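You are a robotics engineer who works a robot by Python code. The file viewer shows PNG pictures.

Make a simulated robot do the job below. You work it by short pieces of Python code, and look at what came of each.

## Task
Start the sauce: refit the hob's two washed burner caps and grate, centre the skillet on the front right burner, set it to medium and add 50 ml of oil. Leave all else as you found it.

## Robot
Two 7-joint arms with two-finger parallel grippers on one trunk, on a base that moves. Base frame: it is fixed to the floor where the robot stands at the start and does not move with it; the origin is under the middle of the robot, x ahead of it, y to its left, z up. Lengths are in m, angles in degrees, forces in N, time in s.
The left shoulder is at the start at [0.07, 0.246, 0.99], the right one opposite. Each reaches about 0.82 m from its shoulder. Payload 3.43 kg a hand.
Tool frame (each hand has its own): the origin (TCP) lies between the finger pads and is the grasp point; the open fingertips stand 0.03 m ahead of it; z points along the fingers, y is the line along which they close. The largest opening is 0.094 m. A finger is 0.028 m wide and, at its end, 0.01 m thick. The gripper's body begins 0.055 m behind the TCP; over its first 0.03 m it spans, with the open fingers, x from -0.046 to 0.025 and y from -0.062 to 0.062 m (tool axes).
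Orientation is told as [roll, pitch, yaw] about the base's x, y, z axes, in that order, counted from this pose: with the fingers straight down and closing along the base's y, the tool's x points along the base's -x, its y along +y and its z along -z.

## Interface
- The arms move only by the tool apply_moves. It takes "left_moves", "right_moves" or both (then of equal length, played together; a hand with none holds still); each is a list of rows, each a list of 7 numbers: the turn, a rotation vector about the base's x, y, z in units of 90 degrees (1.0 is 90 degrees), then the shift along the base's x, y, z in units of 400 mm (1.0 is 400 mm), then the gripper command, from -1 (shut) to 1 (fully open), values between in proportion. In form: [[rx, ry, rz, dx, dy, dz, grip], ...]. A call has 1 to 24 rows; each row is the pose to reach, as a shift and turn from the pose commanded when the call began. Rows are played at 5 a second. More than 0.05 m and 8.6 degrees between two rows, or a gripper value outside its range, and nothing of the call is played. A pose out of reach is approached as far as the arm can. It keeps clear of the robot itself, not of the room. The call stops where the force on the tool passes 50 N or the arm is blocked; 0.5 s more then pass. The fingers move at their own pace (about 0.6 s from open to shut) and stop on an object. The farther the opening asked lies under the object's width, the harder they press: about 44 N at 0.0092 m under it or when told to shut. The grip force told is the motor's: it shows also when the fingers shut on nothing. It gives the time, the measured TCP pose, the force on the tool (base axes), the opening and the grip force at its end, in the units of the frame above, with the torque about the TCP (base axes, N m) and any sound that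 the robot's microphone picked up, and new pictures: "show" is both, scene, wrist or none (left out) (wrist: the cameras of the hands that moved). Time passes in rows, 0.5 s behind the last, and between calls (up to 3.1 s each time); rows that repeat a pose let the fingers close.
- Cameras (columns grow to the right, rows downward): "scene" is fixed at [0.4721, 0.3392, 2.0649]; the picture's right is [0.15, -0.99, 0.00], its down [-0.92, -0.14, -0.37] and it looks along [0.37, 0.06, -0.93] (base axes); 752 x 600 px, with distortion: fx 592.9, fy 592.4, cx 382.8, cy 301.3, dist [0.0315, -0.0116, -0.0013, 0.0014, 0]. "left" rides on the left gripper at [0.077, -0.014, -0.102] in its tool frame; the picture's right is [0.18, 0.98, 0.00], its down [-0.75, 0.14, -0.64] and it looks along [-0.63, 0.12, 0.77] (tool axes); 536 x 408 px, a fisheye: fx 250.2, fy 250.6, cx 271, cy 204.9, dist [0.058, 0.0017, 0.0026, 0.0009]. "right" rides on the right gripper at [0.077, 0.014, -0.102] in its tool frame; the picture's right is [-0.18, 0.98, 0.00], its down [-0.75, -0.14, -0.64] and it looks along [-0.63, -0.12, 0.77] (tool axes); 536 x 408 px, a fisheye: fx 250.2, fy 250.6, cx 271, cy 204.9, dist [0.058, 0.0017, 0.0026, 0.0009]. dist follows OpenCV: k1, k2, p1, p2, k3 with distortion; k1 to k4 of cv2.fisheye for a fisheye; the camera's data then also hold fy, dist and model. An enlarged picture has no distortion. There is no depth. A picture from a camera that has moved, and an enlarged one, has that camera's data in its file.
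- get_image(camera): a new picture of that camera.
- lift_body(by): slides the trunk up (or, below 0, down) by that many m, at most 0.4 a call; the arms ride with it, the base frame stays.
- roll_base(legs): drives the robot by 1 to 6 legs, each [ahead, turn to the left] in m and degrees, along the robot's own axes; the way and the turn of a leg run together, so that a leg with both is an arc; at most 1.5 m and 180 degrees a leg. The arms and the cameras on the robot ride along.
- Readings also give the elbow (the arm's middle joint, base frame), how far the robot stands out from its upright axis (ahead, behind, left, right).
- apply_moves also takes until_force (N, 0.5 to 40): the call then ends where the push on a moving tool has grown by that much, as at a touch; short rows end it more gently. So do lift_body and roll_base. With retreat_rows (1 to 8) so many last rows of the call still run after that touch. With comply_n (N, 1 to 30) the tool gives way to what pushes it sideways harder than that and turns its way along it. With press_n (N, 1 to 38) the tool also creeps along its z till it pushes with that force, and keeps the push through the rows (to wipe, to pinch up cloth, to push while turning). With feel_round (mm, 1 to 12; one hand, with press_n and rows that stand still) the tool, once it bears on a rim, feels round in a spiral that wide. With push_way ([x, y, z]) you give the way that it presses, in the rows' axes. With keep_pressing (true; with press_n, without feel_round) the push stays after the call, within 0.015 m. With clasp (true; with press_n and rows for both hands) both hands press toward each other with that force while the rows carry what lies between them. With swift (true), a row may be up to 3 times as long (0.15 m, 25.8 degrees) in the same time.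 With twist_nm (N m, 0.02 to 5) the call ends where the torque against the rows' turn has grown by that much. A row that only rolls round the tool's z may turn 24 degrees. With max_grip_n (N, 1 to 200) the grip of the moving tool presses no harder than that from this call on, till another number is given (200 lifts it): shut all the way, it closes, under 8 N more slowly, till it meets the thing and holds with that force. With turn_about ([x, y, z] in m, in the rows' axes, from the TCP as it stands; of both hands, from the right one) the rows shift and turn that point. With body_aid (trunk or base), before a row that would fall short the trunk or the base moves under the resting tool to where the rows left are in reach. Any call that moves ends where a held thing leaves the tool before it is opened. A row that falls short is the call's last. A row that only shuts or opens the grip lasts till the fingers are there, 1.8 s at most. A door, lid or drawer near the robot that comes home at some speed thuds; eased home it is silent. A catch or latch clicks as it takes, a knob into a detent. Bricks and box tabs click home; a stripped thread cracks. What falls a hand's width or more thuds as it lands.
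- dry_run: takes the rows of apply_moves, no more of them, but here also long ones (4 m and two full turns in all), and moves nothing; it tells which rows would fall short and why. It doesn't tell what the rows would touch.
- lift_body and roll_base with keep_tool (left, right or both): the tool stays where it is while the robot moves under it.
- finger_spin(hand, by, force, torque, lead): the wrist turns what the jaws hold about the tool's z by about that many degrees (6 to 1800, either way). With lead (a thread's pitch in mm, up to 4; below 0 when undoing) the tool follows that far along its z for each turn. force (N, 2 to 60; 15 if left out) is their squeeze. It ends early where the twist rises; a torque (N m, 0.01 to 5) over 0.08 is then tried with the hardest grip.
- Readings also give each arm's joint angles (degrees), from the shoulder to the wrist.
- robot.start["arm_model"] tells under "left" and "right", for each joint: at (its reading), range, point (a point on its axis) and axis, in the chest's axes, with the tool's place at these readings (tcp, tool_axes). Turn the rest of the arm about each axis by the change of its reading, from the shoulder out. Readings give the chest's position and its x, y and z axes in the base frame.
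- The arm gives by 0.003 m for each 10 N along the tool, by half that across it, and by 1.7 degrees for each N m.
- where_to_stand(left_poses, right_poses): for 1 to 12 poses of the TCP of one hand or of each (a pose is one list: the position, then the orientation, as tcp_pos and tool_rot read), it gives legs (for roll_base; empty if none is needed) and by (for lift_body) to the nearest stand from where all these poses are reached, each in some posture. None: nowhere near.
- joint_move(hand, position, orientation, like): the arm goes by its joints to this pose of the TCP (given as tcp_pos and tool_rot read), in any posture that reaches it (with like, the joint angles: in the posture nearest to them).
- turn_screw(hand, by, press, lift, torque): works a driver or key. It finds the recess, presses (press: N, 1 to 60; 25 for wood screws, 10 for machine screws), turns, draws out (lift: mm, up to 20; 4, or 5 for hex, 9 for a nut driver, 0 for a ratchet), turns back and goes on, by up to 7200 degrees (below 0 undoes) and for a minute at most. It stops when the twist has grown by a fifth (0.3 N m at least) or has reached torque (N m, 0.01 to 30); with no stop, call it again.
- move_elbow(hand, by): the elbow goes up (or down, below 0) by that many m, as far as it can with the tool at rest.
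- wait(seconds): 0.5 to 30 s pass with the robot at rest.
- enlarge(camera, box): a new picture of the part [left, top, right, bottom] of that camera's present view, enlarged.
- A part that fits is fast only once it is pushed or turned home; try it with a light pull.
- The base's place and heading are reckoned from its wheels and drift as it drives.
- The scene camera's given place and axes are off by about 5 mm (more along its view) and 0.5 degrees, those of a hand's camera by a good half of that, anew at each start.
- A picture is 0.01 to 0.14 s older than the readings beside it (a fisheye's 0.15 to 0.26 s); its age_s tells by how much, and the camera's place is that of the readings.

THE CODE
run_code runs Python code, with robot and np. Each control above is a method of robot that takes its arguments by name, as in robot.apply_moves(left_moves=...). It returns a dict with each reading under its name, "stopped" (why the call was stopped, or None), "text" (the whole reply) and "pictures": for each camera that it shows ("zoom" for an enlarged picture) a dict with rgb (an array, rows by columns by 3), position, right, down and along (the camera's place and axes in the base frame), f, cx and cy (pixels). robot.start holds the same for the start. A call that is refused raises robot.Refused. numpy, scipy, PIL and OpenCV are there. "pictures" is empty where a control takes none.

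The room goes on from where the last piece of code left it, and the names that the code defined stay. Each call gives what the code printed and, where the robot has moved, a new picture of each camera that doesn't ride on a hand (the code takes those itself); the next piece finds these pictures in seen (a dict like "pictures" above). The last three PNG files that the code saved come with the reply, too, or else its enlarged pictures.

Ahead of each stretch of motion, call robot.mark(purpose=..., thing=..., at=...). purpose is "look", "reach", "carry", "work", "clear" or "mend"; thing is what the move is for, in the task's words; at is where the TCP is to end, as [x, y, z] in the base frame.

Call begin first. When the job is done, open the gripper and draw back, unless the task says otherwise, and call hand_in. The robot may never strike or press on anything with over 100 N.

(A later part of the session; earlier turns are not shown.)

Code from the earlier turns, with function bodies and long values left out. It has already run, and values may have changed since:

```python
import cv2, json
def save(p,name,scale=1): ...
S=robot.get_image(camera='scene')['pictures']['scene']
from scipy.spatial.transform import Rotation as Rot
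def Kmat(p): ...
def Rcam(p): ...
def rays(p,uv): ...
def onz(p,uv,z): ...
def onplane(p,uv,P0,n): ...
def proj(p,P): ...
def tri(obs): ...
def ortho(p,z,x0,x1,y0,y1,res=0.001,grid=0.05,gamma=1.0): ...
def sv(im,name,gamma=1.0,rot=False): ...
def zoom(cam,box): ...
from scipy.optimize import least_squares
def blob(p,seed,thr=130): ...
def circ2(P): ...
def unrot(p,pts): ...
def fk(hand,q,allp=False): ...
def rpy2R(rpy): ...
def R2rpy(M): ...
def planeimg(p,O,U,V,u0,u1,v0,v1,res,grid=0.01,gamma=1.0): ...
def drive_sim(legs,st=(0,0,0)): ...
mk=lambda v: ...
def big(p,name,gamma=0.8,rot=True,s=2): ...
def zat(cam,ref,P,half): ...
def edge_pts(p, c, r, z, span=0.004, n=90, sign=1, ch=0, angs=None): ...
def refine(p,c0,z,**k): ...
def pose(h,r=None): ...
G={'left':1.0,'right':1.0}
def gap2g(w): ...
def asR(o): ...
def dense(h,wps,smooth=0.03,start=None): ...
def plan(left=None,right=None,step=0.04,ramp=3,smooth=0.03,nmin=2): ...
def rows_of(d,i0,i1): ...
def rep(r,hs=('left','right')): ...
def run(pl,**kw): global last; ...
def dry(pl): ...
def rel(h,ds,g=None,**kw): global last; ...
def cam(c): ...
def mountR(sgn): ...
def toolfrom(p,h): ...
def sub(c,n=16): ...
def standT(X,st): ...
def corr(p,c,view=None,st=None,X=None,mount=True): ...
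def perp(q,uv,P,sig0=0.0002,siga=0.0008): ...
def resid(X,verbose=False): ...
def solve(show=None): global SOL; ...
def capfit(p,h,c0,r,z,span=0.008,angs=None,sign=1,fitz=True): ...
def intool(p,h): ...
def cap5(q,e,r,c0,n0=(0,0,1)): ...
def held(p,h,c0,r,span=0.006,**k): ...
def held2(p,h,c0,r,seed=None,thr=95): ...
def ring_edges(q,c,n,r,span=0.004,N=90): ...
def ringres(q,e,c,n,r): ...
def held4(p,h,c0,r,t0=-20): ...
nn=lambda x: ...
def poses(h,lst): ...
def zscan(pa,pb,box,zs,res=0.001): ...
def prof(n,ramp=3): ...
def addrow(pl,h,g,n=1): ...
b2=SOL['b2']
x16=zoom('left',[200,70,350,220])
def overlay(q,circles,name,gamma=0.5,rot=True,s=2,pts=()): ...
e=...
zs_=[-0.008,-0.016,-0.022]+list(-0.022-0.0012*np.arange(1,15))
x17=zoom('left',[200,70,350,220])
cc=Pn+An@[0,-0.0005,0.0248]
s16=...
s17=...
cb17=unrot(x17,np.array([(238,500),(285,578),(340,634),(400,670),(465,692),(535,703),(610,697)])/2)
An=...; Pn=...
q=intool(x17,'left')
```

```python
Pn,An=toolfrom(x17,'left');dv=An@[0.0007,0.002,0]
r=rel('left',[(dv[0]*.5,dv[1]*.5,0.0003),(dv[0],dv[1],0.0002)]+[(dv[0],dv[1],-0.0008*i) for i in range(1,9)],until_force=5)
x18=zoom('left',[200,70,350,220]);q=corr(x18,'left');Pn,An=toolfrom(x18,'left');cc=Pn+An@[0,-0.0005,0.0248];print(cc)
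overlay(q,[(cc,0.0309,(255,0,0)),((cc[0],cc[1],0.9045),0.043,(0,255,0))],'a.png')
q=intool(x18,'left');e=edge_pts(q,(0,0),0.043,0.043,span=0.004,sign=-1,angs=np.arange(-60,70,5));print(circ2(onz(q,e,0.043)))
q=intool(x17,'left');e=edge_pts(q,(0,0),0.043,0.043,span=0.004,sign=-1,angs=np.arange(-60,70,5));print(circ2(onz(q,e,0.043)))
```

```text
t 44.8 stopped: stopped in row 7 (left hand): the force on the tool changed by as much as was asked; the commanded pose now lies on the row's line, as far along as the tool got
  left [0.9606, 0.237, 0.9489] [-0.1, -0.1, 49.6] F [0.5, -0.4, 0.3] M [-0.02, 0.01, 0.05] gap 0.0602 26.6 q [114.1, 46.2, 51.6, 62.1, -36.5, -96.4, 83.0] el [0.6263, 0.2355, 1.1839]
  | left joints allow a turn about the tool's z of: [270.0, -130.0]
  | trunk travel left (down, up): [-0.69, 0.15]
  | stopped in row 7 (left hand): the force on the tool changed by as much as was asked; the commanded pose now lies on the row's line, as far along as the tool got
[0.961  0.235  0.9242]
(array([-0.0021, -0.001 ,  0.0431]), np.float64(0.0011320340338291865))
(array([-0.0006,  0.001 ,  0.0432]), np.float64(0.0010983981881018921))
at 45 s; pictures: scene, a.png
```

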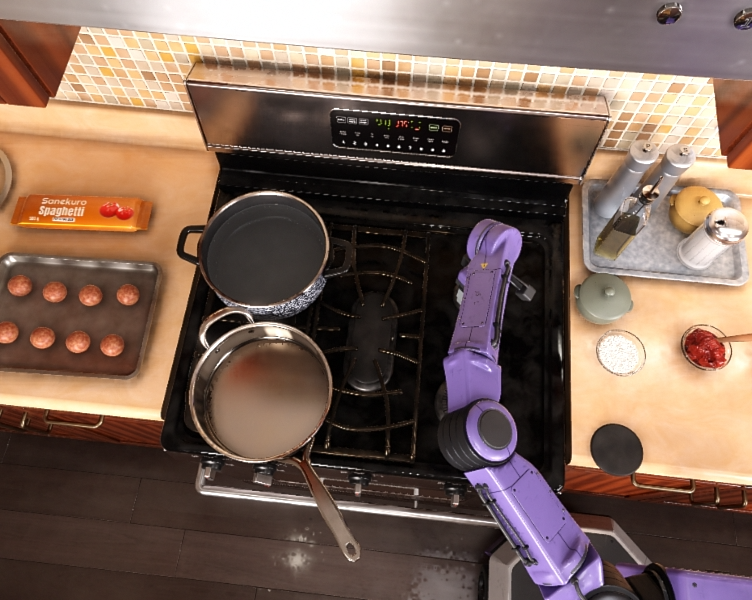

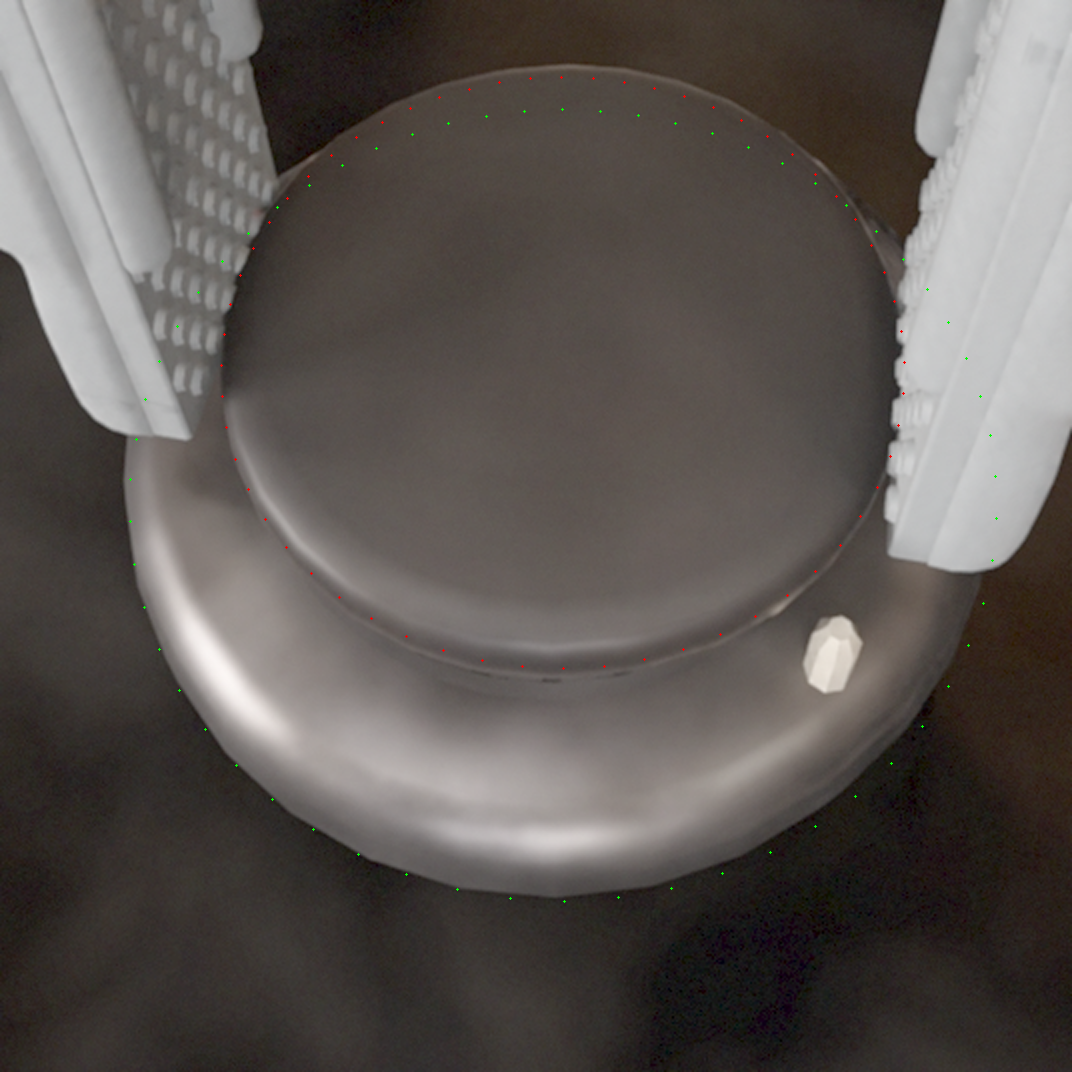

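```python
xs=zoom('scene',[570,405,665,490]);q=corr(xs,'scene');e=ring_edges(q,np.array([0.6956,-0.059,0.9195]),[0,0,1],0.0483,0.005)
s=least_squares(lambda x:ringres(q,e,np.r_[x,0.9195],np.array([0,0,1.]),0.0483),[0.695,-0.059],loss='soft_l1',f_scale=0.0003);print(s.x,len(e));cap1=np.r_[s.x,0.9195];sv(xs,'a.png',0.7)
nx=np.array([np.cos(np.radians(4)),np.sin(np.radians(4)),0]);ny=np.array([-nx[1],nx[0],0]);ez=np.array([0,0,1.])
def rotv(ax,deg): return Rot.from_rotvec(np.array(ax)*np.radians(deg)).as_matrix()
def Wpose(phi,c=None,back=0.0):
    c=cap1 if c is None else c
    A=rotv(ny,-phi)@rpy2R([0,0,-86]);ph=np.radians(phi)
    zc=0.03-(0.047*np.sin(ph)+0.0043)/np.cos(ph)
    return c-A@[0,0,zc+back],A
P,A=Wpose(18);print(P,R2rpy(A),P+A@[0,0.047,0.03],P+A@[0,-0.047,0.03],P-0.19*A[:,2])
pl=plan(left=[([0.955,0.23,1.0],[0,0,46]),([0.80,0.09,1.03],[0,0,-25]),Wpose(18,back=0.06),Wpose(18)]);dry(pl)
```

```text
[ 0.6938 -0.0603] 88
[ 0.6906 -0.0605  0.9292] [ 18.   0. -86.] [ 0.7445 -0.0567  0.9152] [ 0.6553 -0.063   0.8862] [ 0.6321 -0.0646  1.1099]
rows 26 left hand would fall short: row 19, 20, 21, 22, 23, 24 (row 19: joint 4 at its end (1 is at the shoulder); short by 0.034 m and 10.0 degrees; the last pose is in reach with the trunk moved by -0.15 m; with body_aid the robot looks for a place from which the rows are in reach)
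at 45 s; pictures: scene, a.png
```

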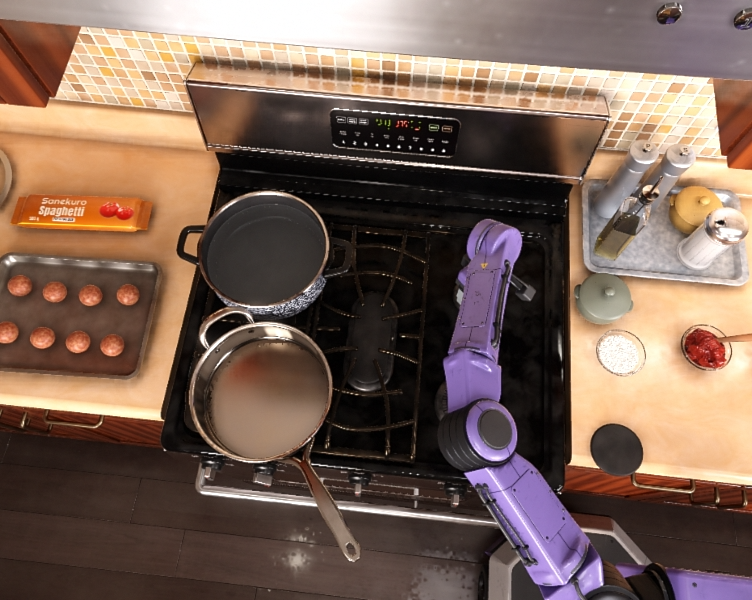

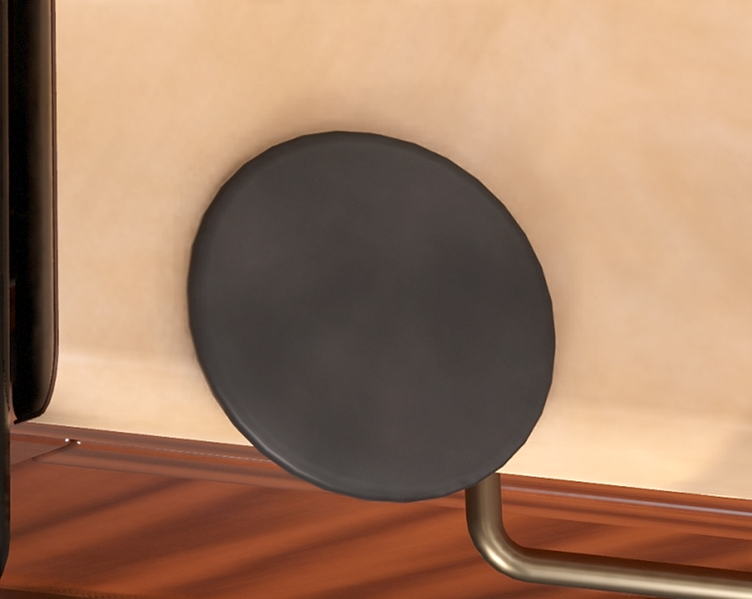

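```python
Sc=corr(S,'scene')
for z in (0.15,0.25,0.35):
    Pb=onz(Sc,[(540,511),(489,556),(610,517),(650,565)],z);print(z,np.hypot(Pb[:,0]-0.383,Pb[:,1]+0.226))
robot.mark(purpose='clear',thing='small burner cap',at=[0.955,0.23,1.0])
r=rel('left',[(0,0,0)],g=gap2g(0.075))
robot.mark(purpose='reach',thing='large burner cap',at=[0.6906,-0.0605,0.929])
P0,A0=pose('left')
pl=plan(left=[(P0+[-0.002,-0.002,0.04],None,G['left']),([0.85,0.13,1.02],[0,0,-10],1.0),([0.73,-0.01,1.01],[6,0,-72],1.0)],step=0.047);dry(pl);run(pl)
L7=cam('left');big(L7,'a.png',0.6)
xs2=zoom('scene',[425,255,525,335]);sv(xs2,'b.png',0.55)
```

```text
0.15 [0.2614 0.2658 0.2715 0.2542]
0.25 [0.2663 0.2817 0.2535 0.2201]
0.35 [0.2733 0.2976 0.2394 0.1886]
t 45.3 stopped: None
  left [0.9607, 0.2371, 0.9487] [0.0, -0.1, 49.6] F [0.3, 0.8, 0.4] M [0.02, -0.01, -0.01] gap 0.075 0.1 q [114.1, 46.2, 51.6, 62.1, -36.5, -96.3, 83.0] el [0.6263, 0.2355, 1.1839]
  | left_mean force: [-0.03, -0.28, 0.26]
  | right_mean force: [0.05, 0.12, -0.54]
  | left joints allow a turn about the tool's z of: [270.0, -130.0]
  | trunk travel left (down, up): [-0.69, 0.15]
rows 19 every row is in reach
rows 19
t 49.5 stopped: None
  left [0.7295, -0.0112, 1.01] [5.8, 0.0, -71.8] F [-1.0, -1.1, 0.5] M [-0.01, -0.02, -0.01] gap 0.0942 0.1 q [128.6, 62.0, 69.2, 135.9, -40.8, -105.1, 27.7] el [0.5476, 0.2798, 1.202]
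  | left joints allow a turn about the tool's z of: [240.0, -170.0]
  | trunk travel left (down, up): [-0.69, 0.15]
at 49 s; pictures: scene, a.png, b.png
```

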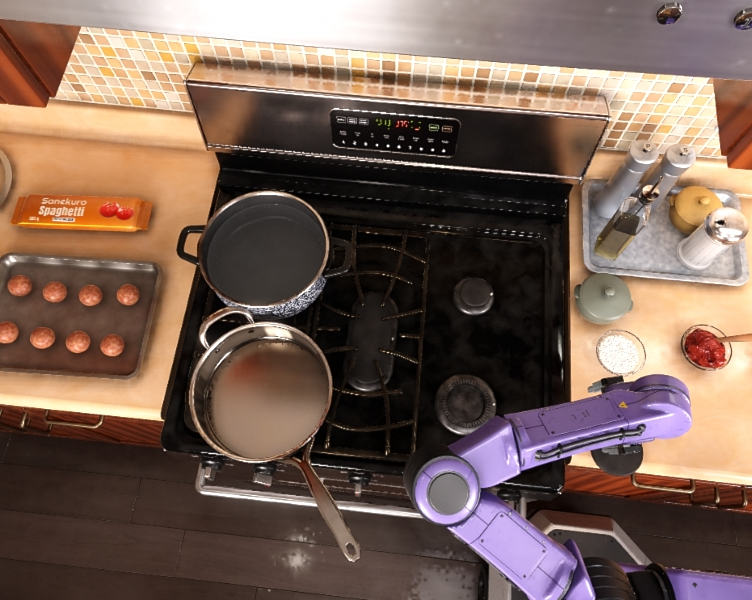

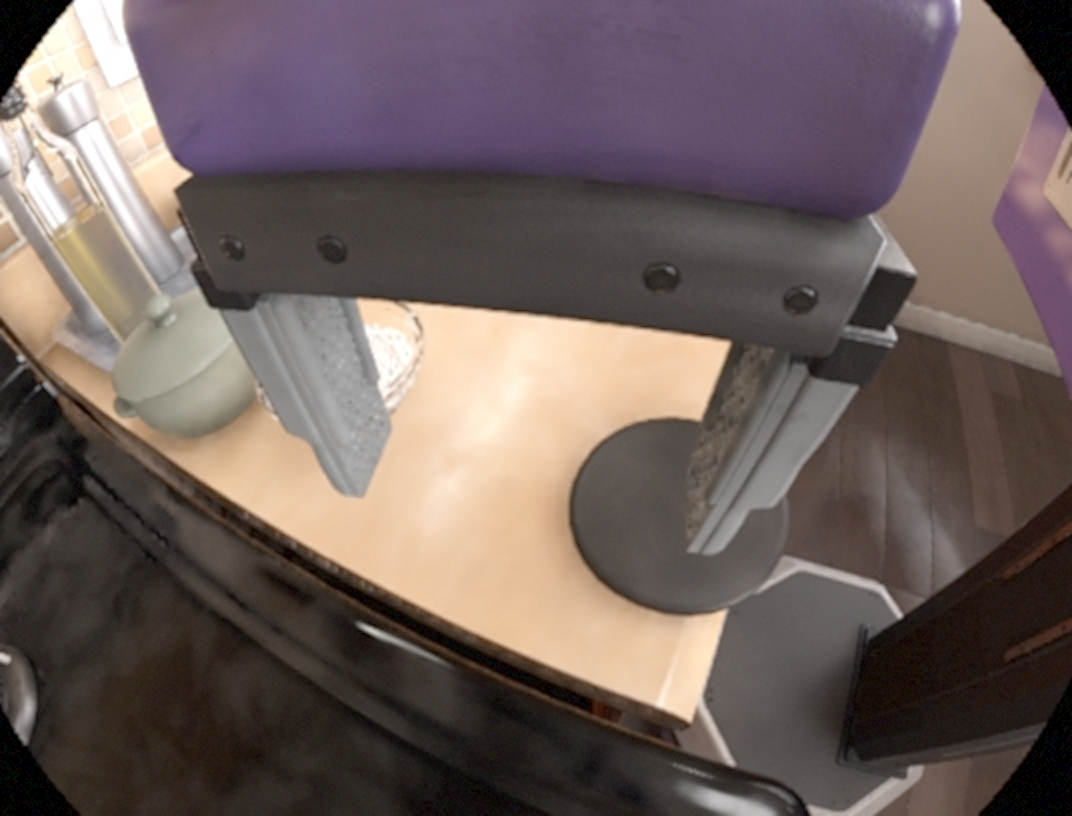

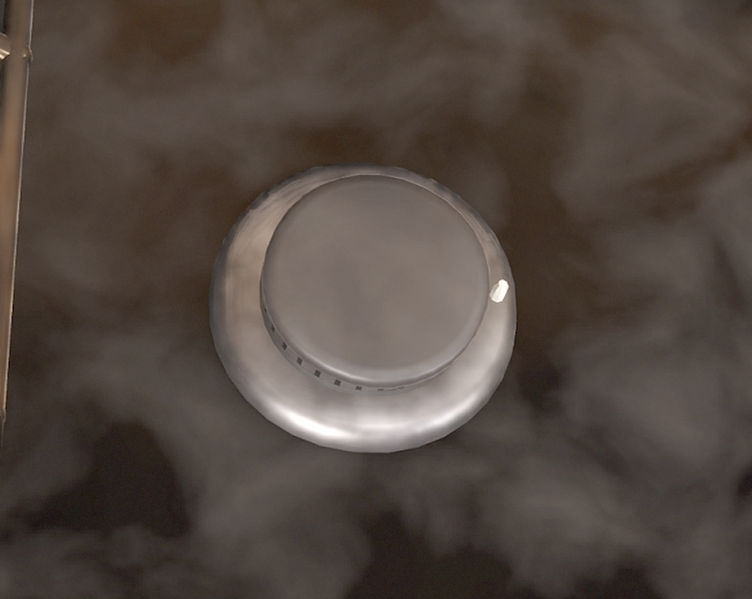

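```python
xb7=zat('left',L7,(1.12,-0.035,1.05),75);sv(xb7,'a.png',1.0,True)
xc7=zat('left',L7,cap1,62)
R3b=cam('right');xg3=[zoom('right',b_) for b_ in ([260,0,536,230],[40,0,300,230])]
last=robot.roll_base(legs=[[0.0,20.0]],keep_tool='both');rep(last);print(last['robot x, y, heading'])
L8=cam('left');xc8=zat('left',L8,cap1,62)
for p in (xc7,xc8):
    q=corr(p,'left');e=ring_edges(q,cap1,[0,0,1],0.0483,0.008)
    s=least_squares(lambda x:ringres(q,e,np.r_[x,0.9195],np.array([0,0,1.]),0.0483),cap1[:2],loss='soft_l1',f_scale=0.0003);print(s.x,len(e),np.median(np.abs(s.fun)))
sv(xc8,'b.png',0.6,True)
```

```text
t 53.8 stopped: None
  left [0.7298, -0.0127, 1.0098] [5.9, 0.1, -71.5] F [0.5, -0.2, -0.2] M [-0.05, -0.01, -0.01] gap 0.0942 0.1 q [118.8, 32.9, 77.5, 117.2, -42.9, -97.5, 15.1] el [0.5044, 0.2465, 1.2299]
  right [0.9892, -0.5899, 1.0806] [-0.1, 0.2, -85.1] F [0.1, 0.2, 0.2] M [0.04, 0.05, 0.01] gap 0.0941 0.1 q [170.7, 86.5, 32.1, 85.1, -27.2, -148.9, 166.9] el [0.6908, -0.6709, 1.1367]
  | trunk travel left (down, up): [-0.69, 0.15]
[0.3846, -0.2261, 24.0]
[ 0.6917 -0.0581] 43 0.0001176926582233573
[ 0.6936 -0.0584] 42 0.0001204868172865485
at 54 s; pictures: scene, a.png, b.png
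```

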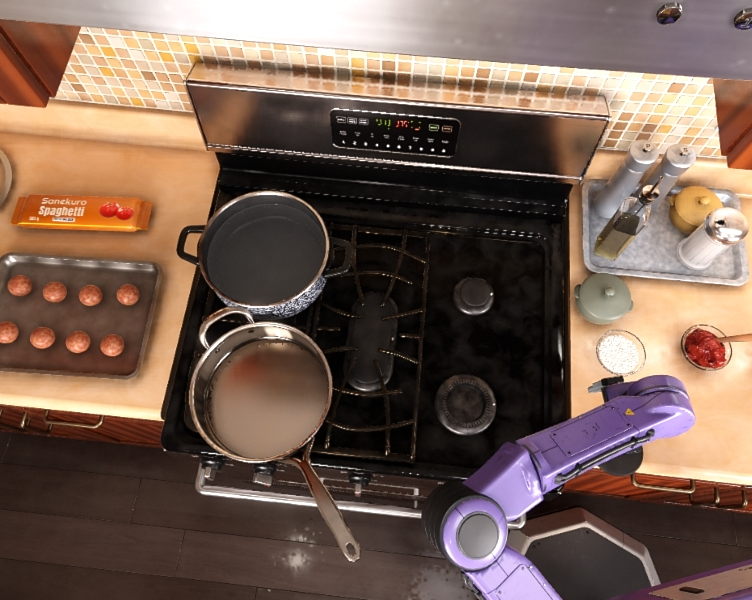

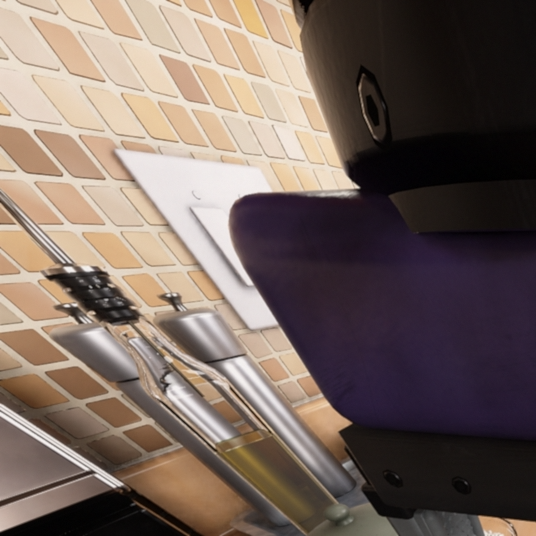

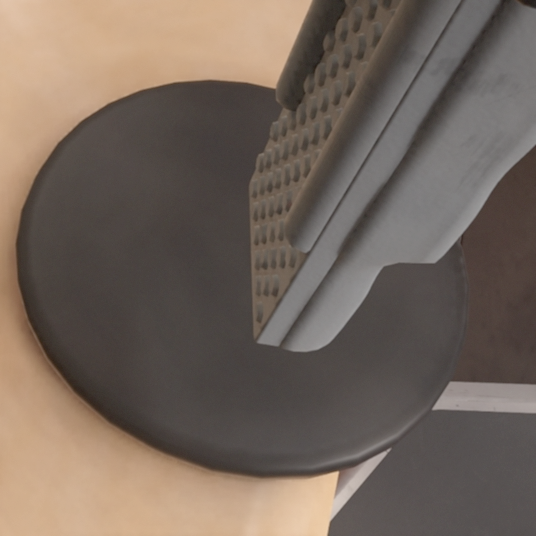

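```python
cap1=np.array([0.6936,-0.0587,0.9195])
P,A=Wpose(19,back=0.05);print(P,P+A@[0,-0.047,0.03])
pl=plan(left=[(P,A)],step=0.035);dry(pl);run(pl)
def capflat(p,h,c0,r,fitz=True):
    q=corr(p,h);x=np.array(c0,float)
    for sp in (0.008,0.003):
        e=ring_edges(q,x,[0,0,1],r,sp);z0=c0[2]
        s=least_squares(lambda x:np.r_[ringres(q,e,x,ez,r),(x[2]-z0)*(0.01 if fitz else 10)],x,loss='soft_l1',f_scale=0.0003);x=s.x
    return x,len(e),np.median(np.abs(s.fun))
x19=zoom('left',[140,20,400,260]);sv(x19,'a.png',0.6,True);c,n,res=capflat(x19,'left',cap1,0.0483);Pn,An=toolfrom(x19,'left');print(c,n,res,An.T@(c-Pn))
```

```text
[ 0.6744 -0.06    0.9755] [ 0.6398 -0.0625  0.9319]
rows 7 every row is in reach
rows 7
t 55.5 stopped: None
  left [0.6739, -0.0588, 0.9763] [18.9, 0.1, -86.0] F [-0.4, 0.4, 0.3] M [0.03, 0.03, 0.0] gap 0.0942 0.1 q [117.1, 33.5, 78.8, 137.2, -64.8, -88.1, 19.8] el [0.5054, 0.2468, 1.2214]
  | left joints allow a turn about the tool's z of: [220.0, -190.0]
  | trunk travel left (down, up): [-0.69, 0.15]
[ 0.6931 -0.0585  0.9166] 89 0.000168805427982481 [-0.0017 -0.0024  0.0601]
at 55 s; pictures: scene, a.png
```

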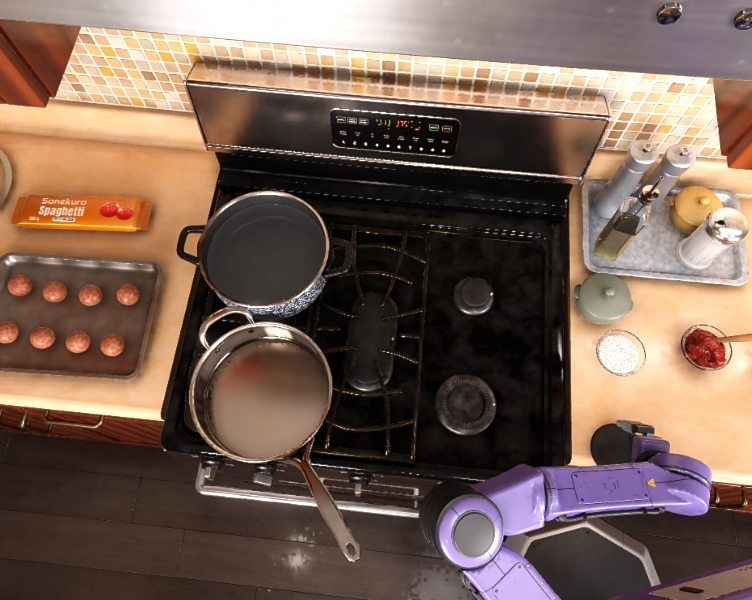

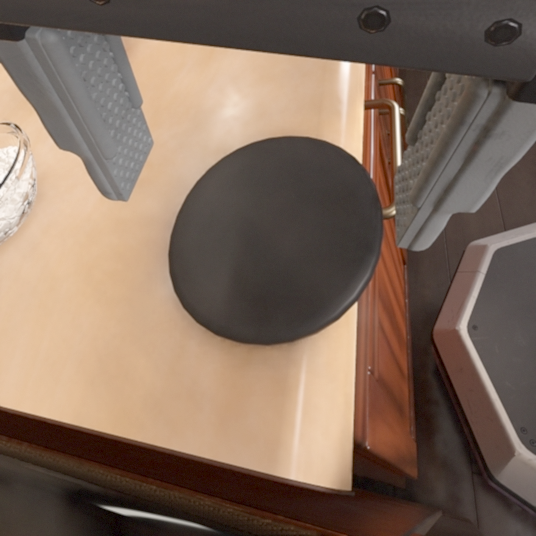

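```python
ct=An.T@(c-Pn);dx=ct[0];dy=ct[1]+0.0005
path=[(dx*.5,dy*.5-0.002,0.005),(dx,dy-0.003,0.013),(dx,dy-0.003,0.022),(dx,dy-0.0015,0.030),(dx,dy,0.036),(dx,dy+0.0003,0.037)]
r=rel('left',[An@p for p in path])
x20=zoom('left',[130,10,410,270]);sv(x20,'a.png',0.6,True);c,n,res=capflat(x20,'left',cap1,0.0483);Pn,An=toolfrom(x20,'left');print(c,n,res,An.T@(c-Pn))
```

```text
t 57.1 stopped: None
  left [0.6843, -0.0604, 0.9405] [18.8, 0.0, -86.0] F [-0.8, 0.3, -0.3] M [0.02, 0.01, 0.02] gap 0.0942 0.0 q [112.3, 31.4, 75.0, 135.8, -73.1, -85.9, 20.8] el [0.5196, 0.2442, 1.2037]
  | left joints allow a turn about the tool's z of: [200.0, -200.0]
  | trunk travel left (down, up): [-0.69, 0.15]
[ 0.694  -0.0579  0.9186] 78 0.00013301779911678406 [0.0011 0.0006 0.0223]
at 57 s; pictures: scene, a.png
```

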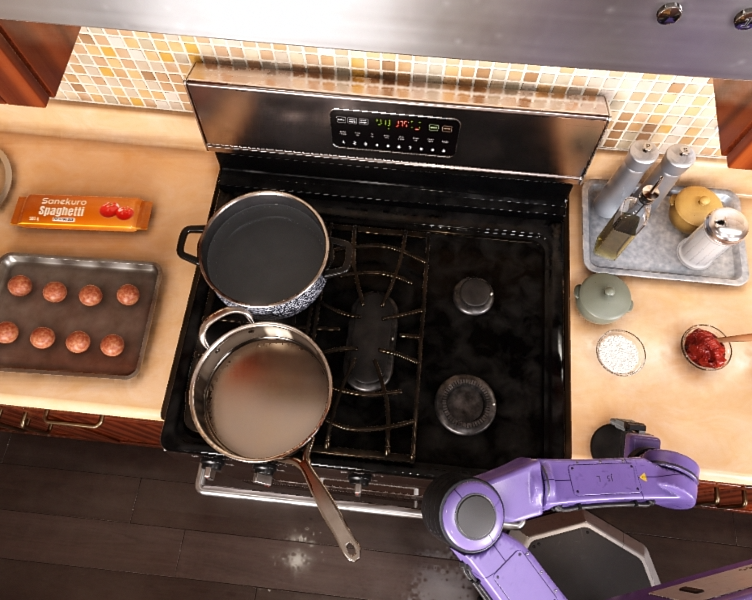

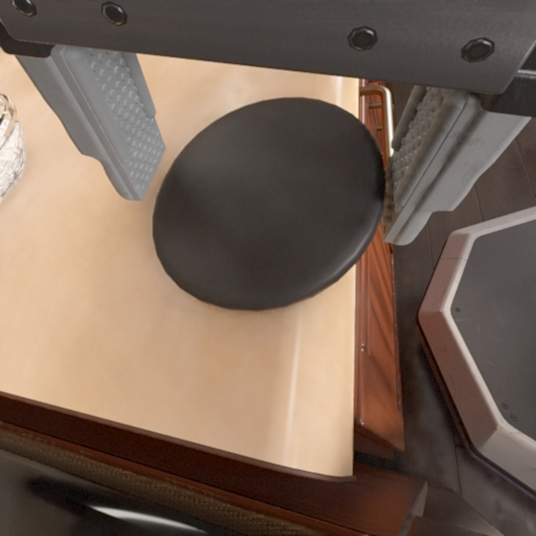

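```python
path=[(0.0008,0.0014,0.001)]+[(0.001,0.0016,0.001+0.0013*i) for i in range(1,13)]
r=rel('left',[An@p for p in path],until_force=2.5)
x21=zoom('left',[130,10,410,270]);sv(x21,'a.png',0.6,True);c,n,res=capflat(x21,'left',cap1,0.0483);Pn,An=toolfrom(x21,'left');print(c,n,res,An.T@(c-Pn))
```

```text
t 60.3 stopped: stopped in row 13 (left hand): the force on the tool changed by as much as was asked; the commanded pose now lies on the row's line, as far along as the tool got
  left [0.6897, -0.0578, 0.9262] [18.8, 0.0, -86.0] F [-0.2, -0.4, 0.3] M [0.0, -0.05, 0.04] gap 0.0942 0.1 q [110.9, 30.9, 73.4, 134.9, -76.0, -84.7, 20.4] el [0.5239, 0.2425, 1.1967]
  | left joints allow a turn about the tool's z of: [200.0, -210.0]
  | trunk travel left (down, up): [-0.69, 0.15]
  | stopped in row 13 (left hand): the force on the tool changed by as much as was asked; the commanded pose now lies on the row's line, as far along as the tool got
[ 0.6948 -0.0583  0.9193] 64 0.0001445774457918777 [0.0002 0.0009 0.0088]
at 60 s; pictures: scene, a.png
```

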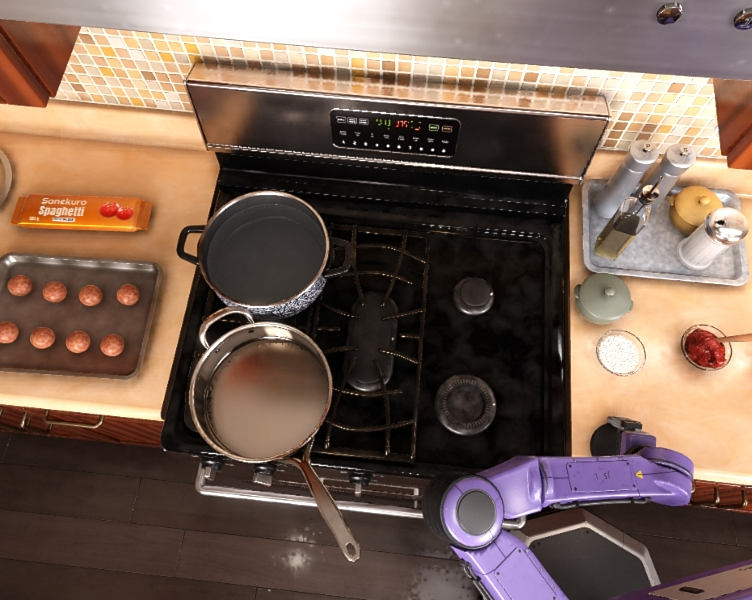

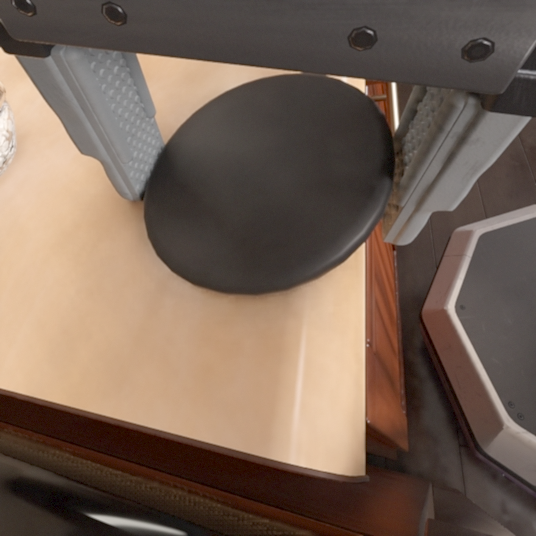

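```python
r=rel('left',[(0,0,0.0003)],g=gap2g(0.083),max_grip_n=28)
def held5(p,h,c0,r,t0=(0,0)):
    q=intool(p,h);x=np.r_[c0,np.radians(t0)];nn=lambda x:Rot.from_rotvec([x[3],x[4],0]).apply([0,0,1])
    for sp in (0.008,0.003):
        e=ring_edges(q,x[:3],nn(x),r,sp);s=least_squares(lambda x:ringres(q,e,x[:3],nn(x),r),x,loss='soft_l1',f_scale=0.0003,x_scale=[.001]*3+[.01]*2);x=s.x
    return x[:3],np.degrees(x[3:]),np.median(np.abs(s.fun)),len(e)
print(An.T@-ez);t0=(np.degrees(np.arcsin(-(An.T@-ez)[1])),0)
x22=zoom('left',[130,10,410,270]);print(held5(x21,'left',[0,0,0.009],0.0483,t0));h5=held5(x22,'left',[0,0,0.009],0.0483,t0);print(h5)
if r['left_grasp_force']>15 and abs(h5[1][0]-t0[0])<4:
    robot.mark(purpose='carry',thing='large burner cap',at=[0.731,0.225,0.943])
    r=rel('left',[(0,0,0.002),(0,0,0.004),(0,0,0.0045)])
    x22=zoom('left',[130,10,410,270]);print(held5(x22,'left',[0,0,0.009],0.0483,t0))
sv(x22,'a.png',0.6,True)
```

```text
t 61.0 stopped: None
  left [0.6895, -0.058, 0.9263] [19.0, -0.1, -86.0] F [-0.4, 0.5, 0.9] M [0.03, 0.03, 0.02] gap 0.0928 24.5 q [111.0, 30.9, 73.4, 135.1, -76.1, -84.6, 20.6] el [0.5214, 0.2435, 1.1974]
  | left joints allow a turn about the tool's z of: [200.0, -210.0]
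  | trunk travel left (down, up): [-0.69, 0.15]
[-0.0001 -0.3239  0.9461]
(array([0.0001, 0.0006, 0.0087]), array([18.1099,  0.3443]), np.float64(0.00011925540674304308), 62)
(array([0.    , 0.0004, 0.0086]), array([18.1246,  0.3928]), np.float64(0.00011641008436933894), 60)
t 62.2 stopped: None
  left [0.6908, -0.0577, 0.931] [18.9, 0.0, -86.2] F [0.8, 1.6, -2.8] M [-0.01, 0.0, -0.01] gap 0.0928 24.0 q [111.6, 31.1, 73.7, 135.1, -75.1, -84.7, 20.2] el [0.5204, 0.242, 1.2015]
  | left joints allow a turn about the tool's z of: [200.0, -210.0]
  | trunk travel left (down, up): [-0.69, 0.15]
(array([-0.    ,  0.0004,  0.0087]), array([18.1144,  0.4241]), np.float64(0.00011754124014360257), 60)
at 62 s; pictures: scene, a.png
```

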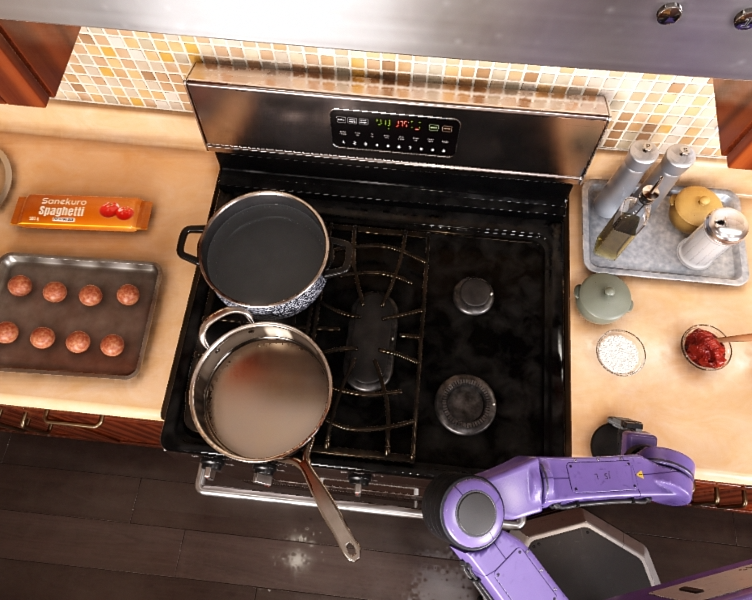

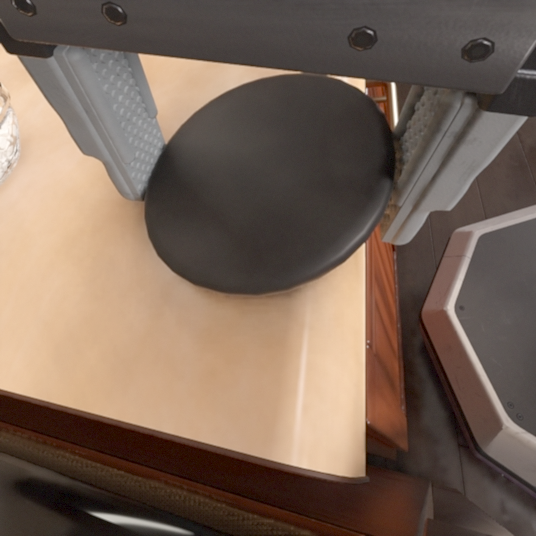

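```python
b1=SOL['b1'][:3].copy()
def Bpose(phi,ztip,s=-0.049,c=None):
    c=b1 if c is None else c
    A=rotv(ny,-phi)@rpy2R([0,0,-86]);tip=np.r_[c[:2],ztip]+nx*s;return tip-A@[0,-0.047,0.03],A
P0,A0=pose('left');Pb,Ab=Bpose(4,0.936);print(Pb)
pl=plan(left=[(P0+[-0.001,0,0.052],None),([0.72,0.03,0.992],rotv(ny,-15)@rpy2R([0,0,-86])),(Pb+[0,-0.015,0.018],Ab),(Pb,Ab)],step=0.028,smooth=0.02);dry(pl);run(pl)
L9=cam('left');x23=zoom('left',[130,10,410,270]);q=corr(x23,'left');Pn,An=toolfrom(x23,'left')
overlay(q,[(b1,0.0468,(0,255,0)),((b1[0],b1[1],0.905),0.06,(255,0,0))],'a.png',pts=[SOL['i1']])
try:
    x24=zat('left',L9,(0.961,0.236,0.92),30);sv(x24,'b.png',0.5,True)
except Exception as ex: print(ex)
```

```text
[0.7281 0.2246 0.9692]
rows 16 every row is in reach
rows 16
t 65.8 stopped: None
  left [0.7269, 0.2241, 0.9701] [4.0, 0.0, -85.7] F [0.5, 0.1, -2.8] M [0.01, 0.02, 0.0] gap 0.0928 24.7 q [109.3, 61.8, 75.2, 107.4, -49.9, -103.6, -32.8] el [0.3893, 0.3141, 1.1573]
  | left joints allow a turn about the tool's z of: [150.0, -290.0]
  | trunk travel left (down, up): [-0.69, 0.15]
at 66 s; pictures: scene, a.png, b.png
```

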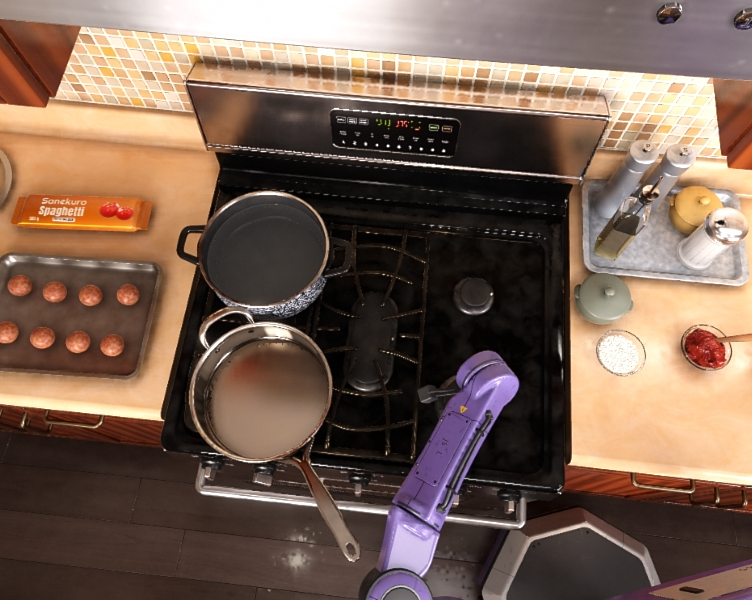

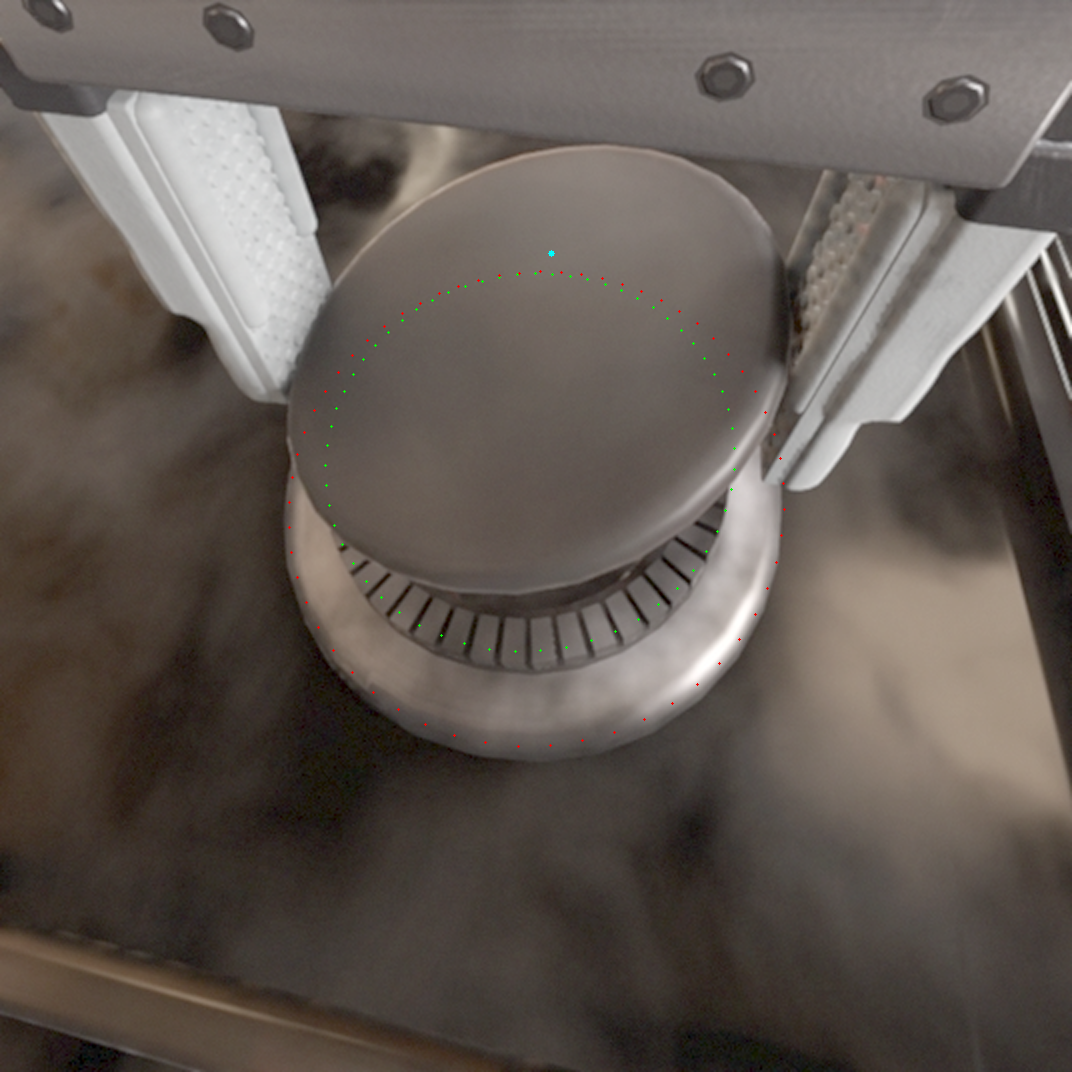

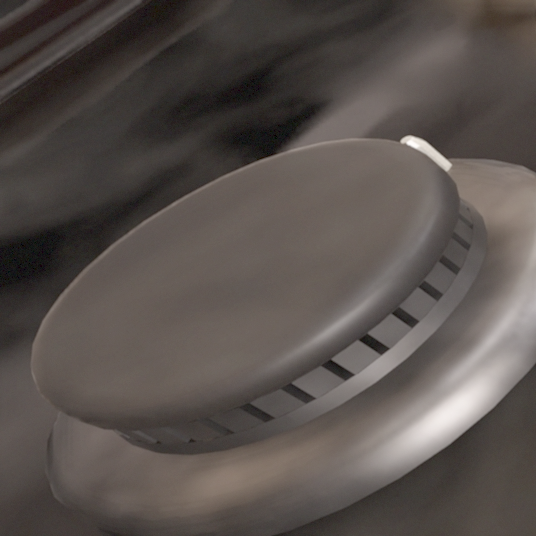

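```python
x25=zoom('left',[185,45,345,205]);q=corr(x25,'left');Pn,An=toolfrom(x25,'left')
q23=corr(x23,'left')
ec=unrot(x23,np.array([(338,549),(353,574),(369,595),(389,615),(412,633),(438,647),(466,657),(496,663),(528,666),(560,664),(592,656),(622,644),(650,628),(675,607),(696,584),(712,558),(722,530)])/2)
es=unrot(x23,np.array([(292,465),(285,520),(292,585),(325,660),(380,715),(450,750),(535,761),(620,746),(700,702),(755,635),(778,565),(781,500)])/2)
print(circ2(onz(q23,ec,0.9197)),circ2(onz(q23,es,0.9045)))
cb=circ2(onz(q23,es,0.9045))[0]
overlay(q,[((cb[0],cb[1],0.9197),0.0468,(0,255,0)),((cb[0],cb[1],0.9045),cb[2],(255,0,0))],'a.png')
tipA=Pn+An@[0,-0.047,0.03];print(tipA,(tipA[:2]-cb[:2])@nx[:2],(tipA[:2]-cb[:2])@ny[:2])
```

```text
(array([0.7309, 0.2279, 0.0461]), np.float64(0.00013172377384192135)) (array([0.7319, 0.2276, 0.06  ]), np.float64(0.0001374898666706044))
[0.684  0.2208 0.9363] -0.04826520032855688 -0.0034340012447476092
at 66 s; pictures: a.png
```

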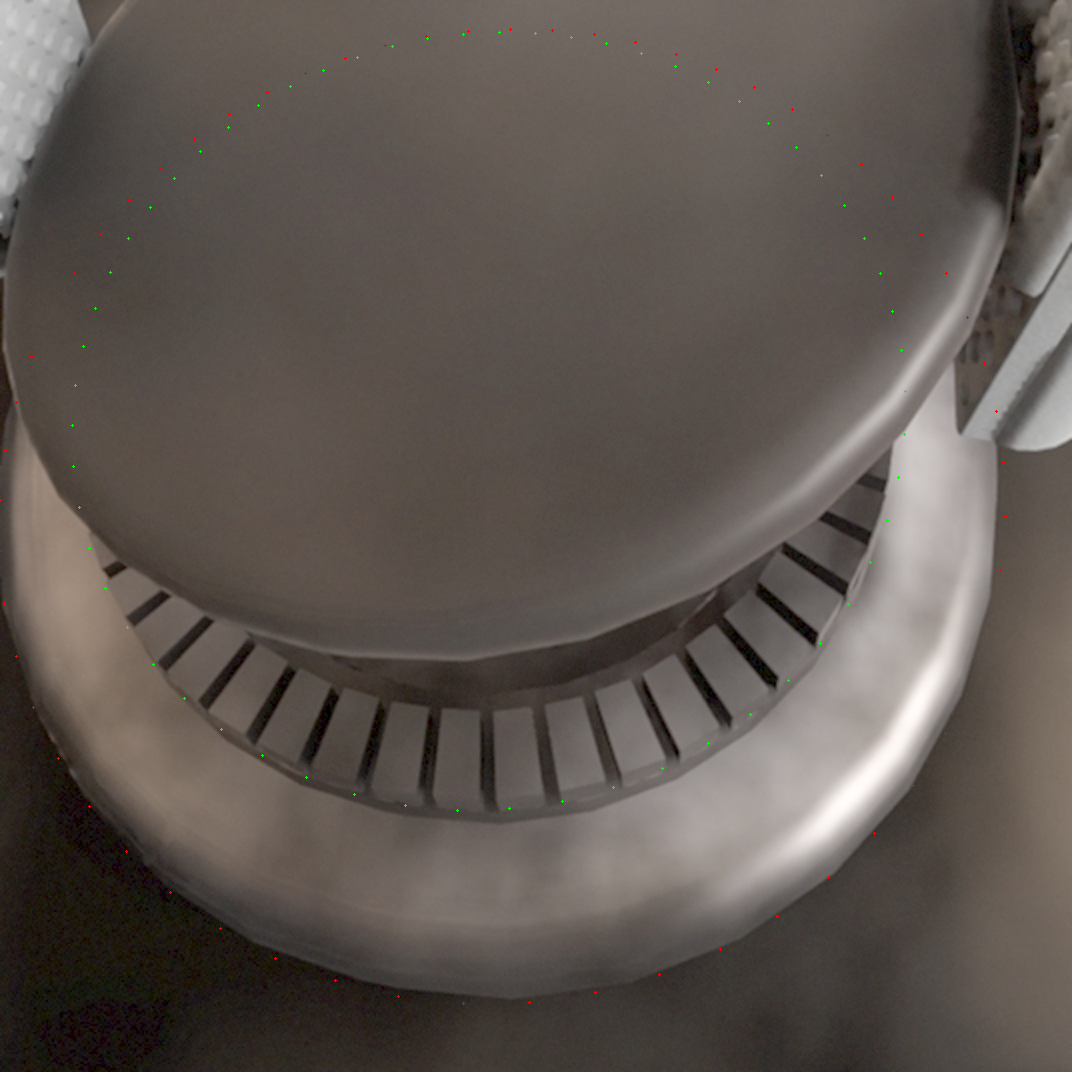

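```python
Pn,An=toolfrom(x23,'left');tipA=Pn+An@[0,-0.047,0.03];ss=(tipA[:2]-cb[:2])@nx[:2];tt=(tipA[:2]-cb[:2])@ny[:2];print(ss,tt)
dv=nx*(-0.0492-ss)-ny*tt
zs_=[-0.003,-0.008,-0.012]+list(-0.012-0.0012*np.arange(1,14))
r=rel('left',[(dv[0],dv[1],z) for z in zs_],until_force=3)
x26=zoom('left',[130,10,410,270]);q=corr(x26,'left');Pn,An=toolfrom(x26,'left')
e=edge_pts(q,cb[:2],0.06,0.9045,span=0.003,sign=-1,angs=np.arange(30,160,4));print(circ2(onz(q,e,0.9045)))
overlay(q,[((cb[0],cb[1],0.9197),0.0468,(0,255,0)),((cb[0],cb[1],0.9045),cb[2],(255,0,0))],'a.png')
tipA=Pn+An@[0,-0.047,0.03];print(tipA,Pn+An@[0,0.047,0.03],(tipA[:2]-cb[:2])@nx[:2],(tipA[:2]-cb[:2])@ny[:2])
```

```text
-0.04826520032855688 -0.0034340012447476092
t 69.7 stopped: stopped in row 16 (left hand): the force on the tool changed by as much as was asked; the commanded pose now lies on the row's line, as far along as the tool got
  left [0.726, 0.2279, 0.9453] [4.3, -0.1, -85.6] F [-0.5, -0.2, -0.9] M [-0.01, -0.03, 0.0] gap 0.0928 23.7 q [107.1, 62.3, 73.8, 107.7, -53.8, -99.7, -34.8] el [0.3892, 0.3133, 1.1534]
  | left joints allow a turn about the tool's z of: [140.0, -290.0]
  | trunk travel left (down, up): [-0.691, 0.149]
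  | stopped in row 16 (left hand): the force on the tool changed by as much as was asked; the commanded pose now lies on the row's line, as far along as the tool got
(array([0.7321, 0.231 , 0.0561]), np.float64(0.00044090492109161855))
[0.6842 0.2243 0.9107] [0.7777 0.2313 0.9177] -0.04779578552053331 6.657851767918546e-07
at 70 s; pictures: scene, a.png
```

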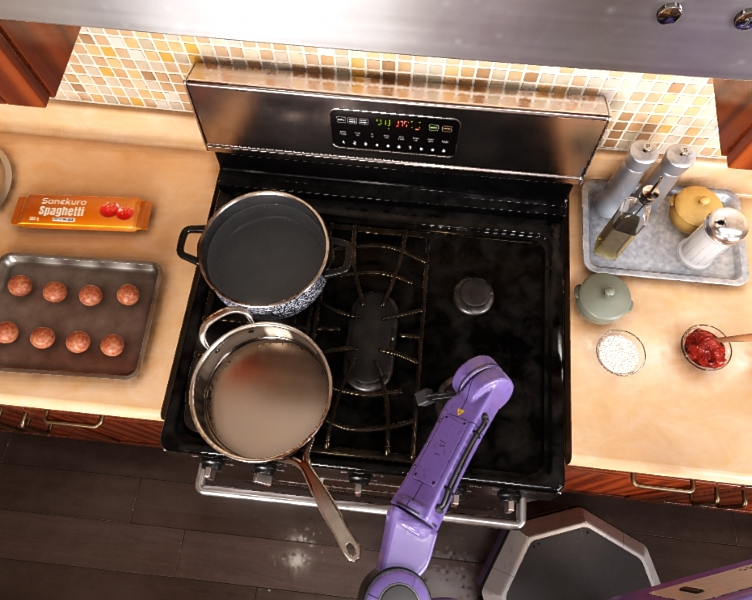

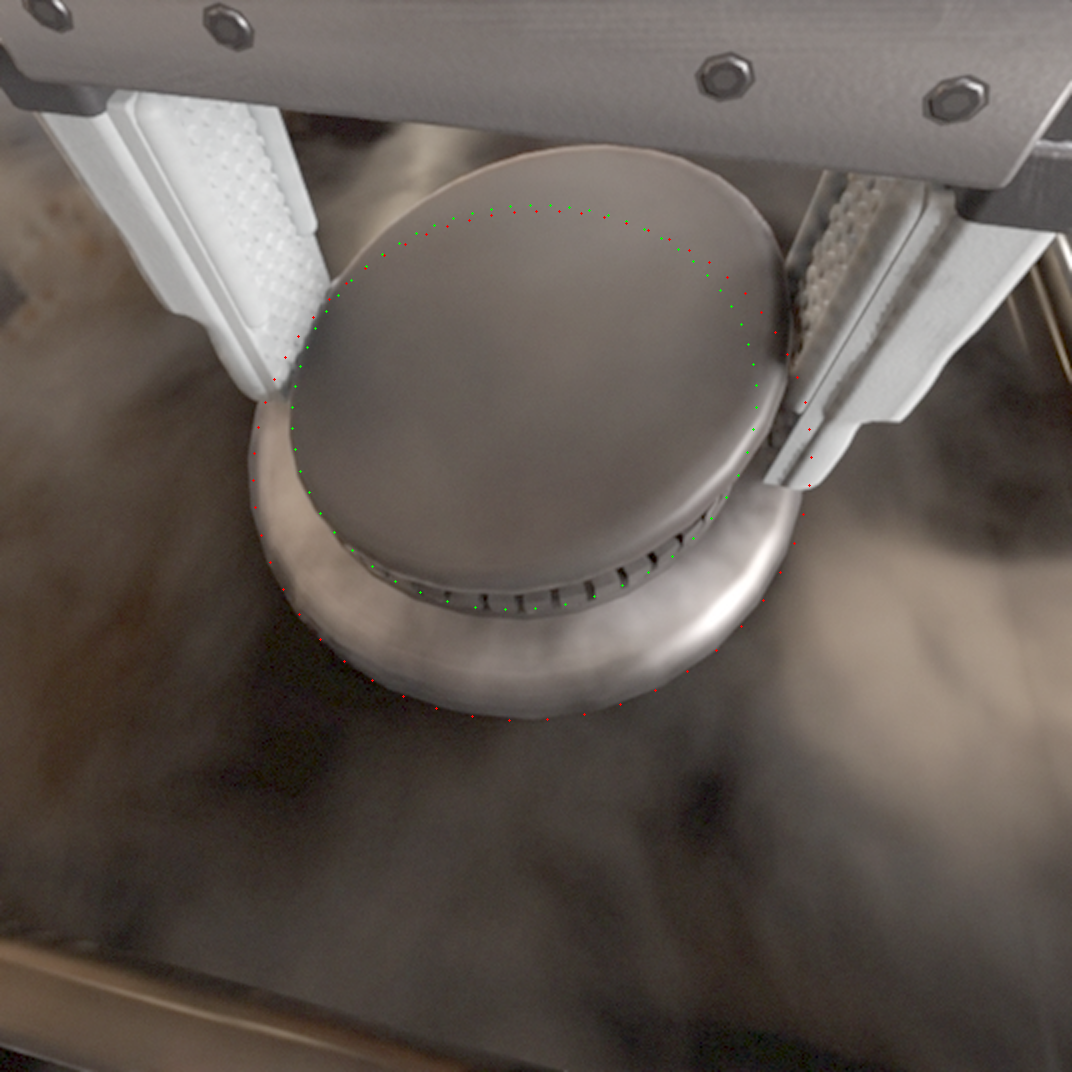

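```python
P0,A0=pose('left');tipA=P0+A0@[0,-0.047,0.03];lst=[(P0,A0,1.0)]
for i,a in enumerate((1,2,3,4,5,6,7,8,9,9.5)):
    A=rotv(ny,-a)@A0;lst.append((tipA+[0,0,0.0002*a]-A@[0,-0.047,0.03],A,1.0))
run(poses('left',lst))
x27=zoom('left',[130,10,410,270]);q=corr(x27,'left');Pn,An=toolfrom(x27,'left')
overlay(q,[((cb[0],cb[1],0.9235),0.0483,(0,255,0)),((cb[0],cb[1],0.9045),cb[2],(255,0,0))],'a.png')
```

```text
rows 11
t 72.4 stopped: None
  left [0.7203, 0.2262, 0.9537] [13.4, 0.0, -86.0] F [0.4, 1.5, -0.8] M [0.02, -0.02, 0.02] gap 0.094 0.0 q [107.3, 69.4, 75.3, 115.7, -62.7, -91.5, -36.5] el [0.3552, 0.32, 1.1454]
  | left joints allow a turn about the tool's z of: [140.0, -210.0]
  | trunk travel left (down, up): [-0.691, 0.149]
at 72 s; pictures: scene, a.png
```

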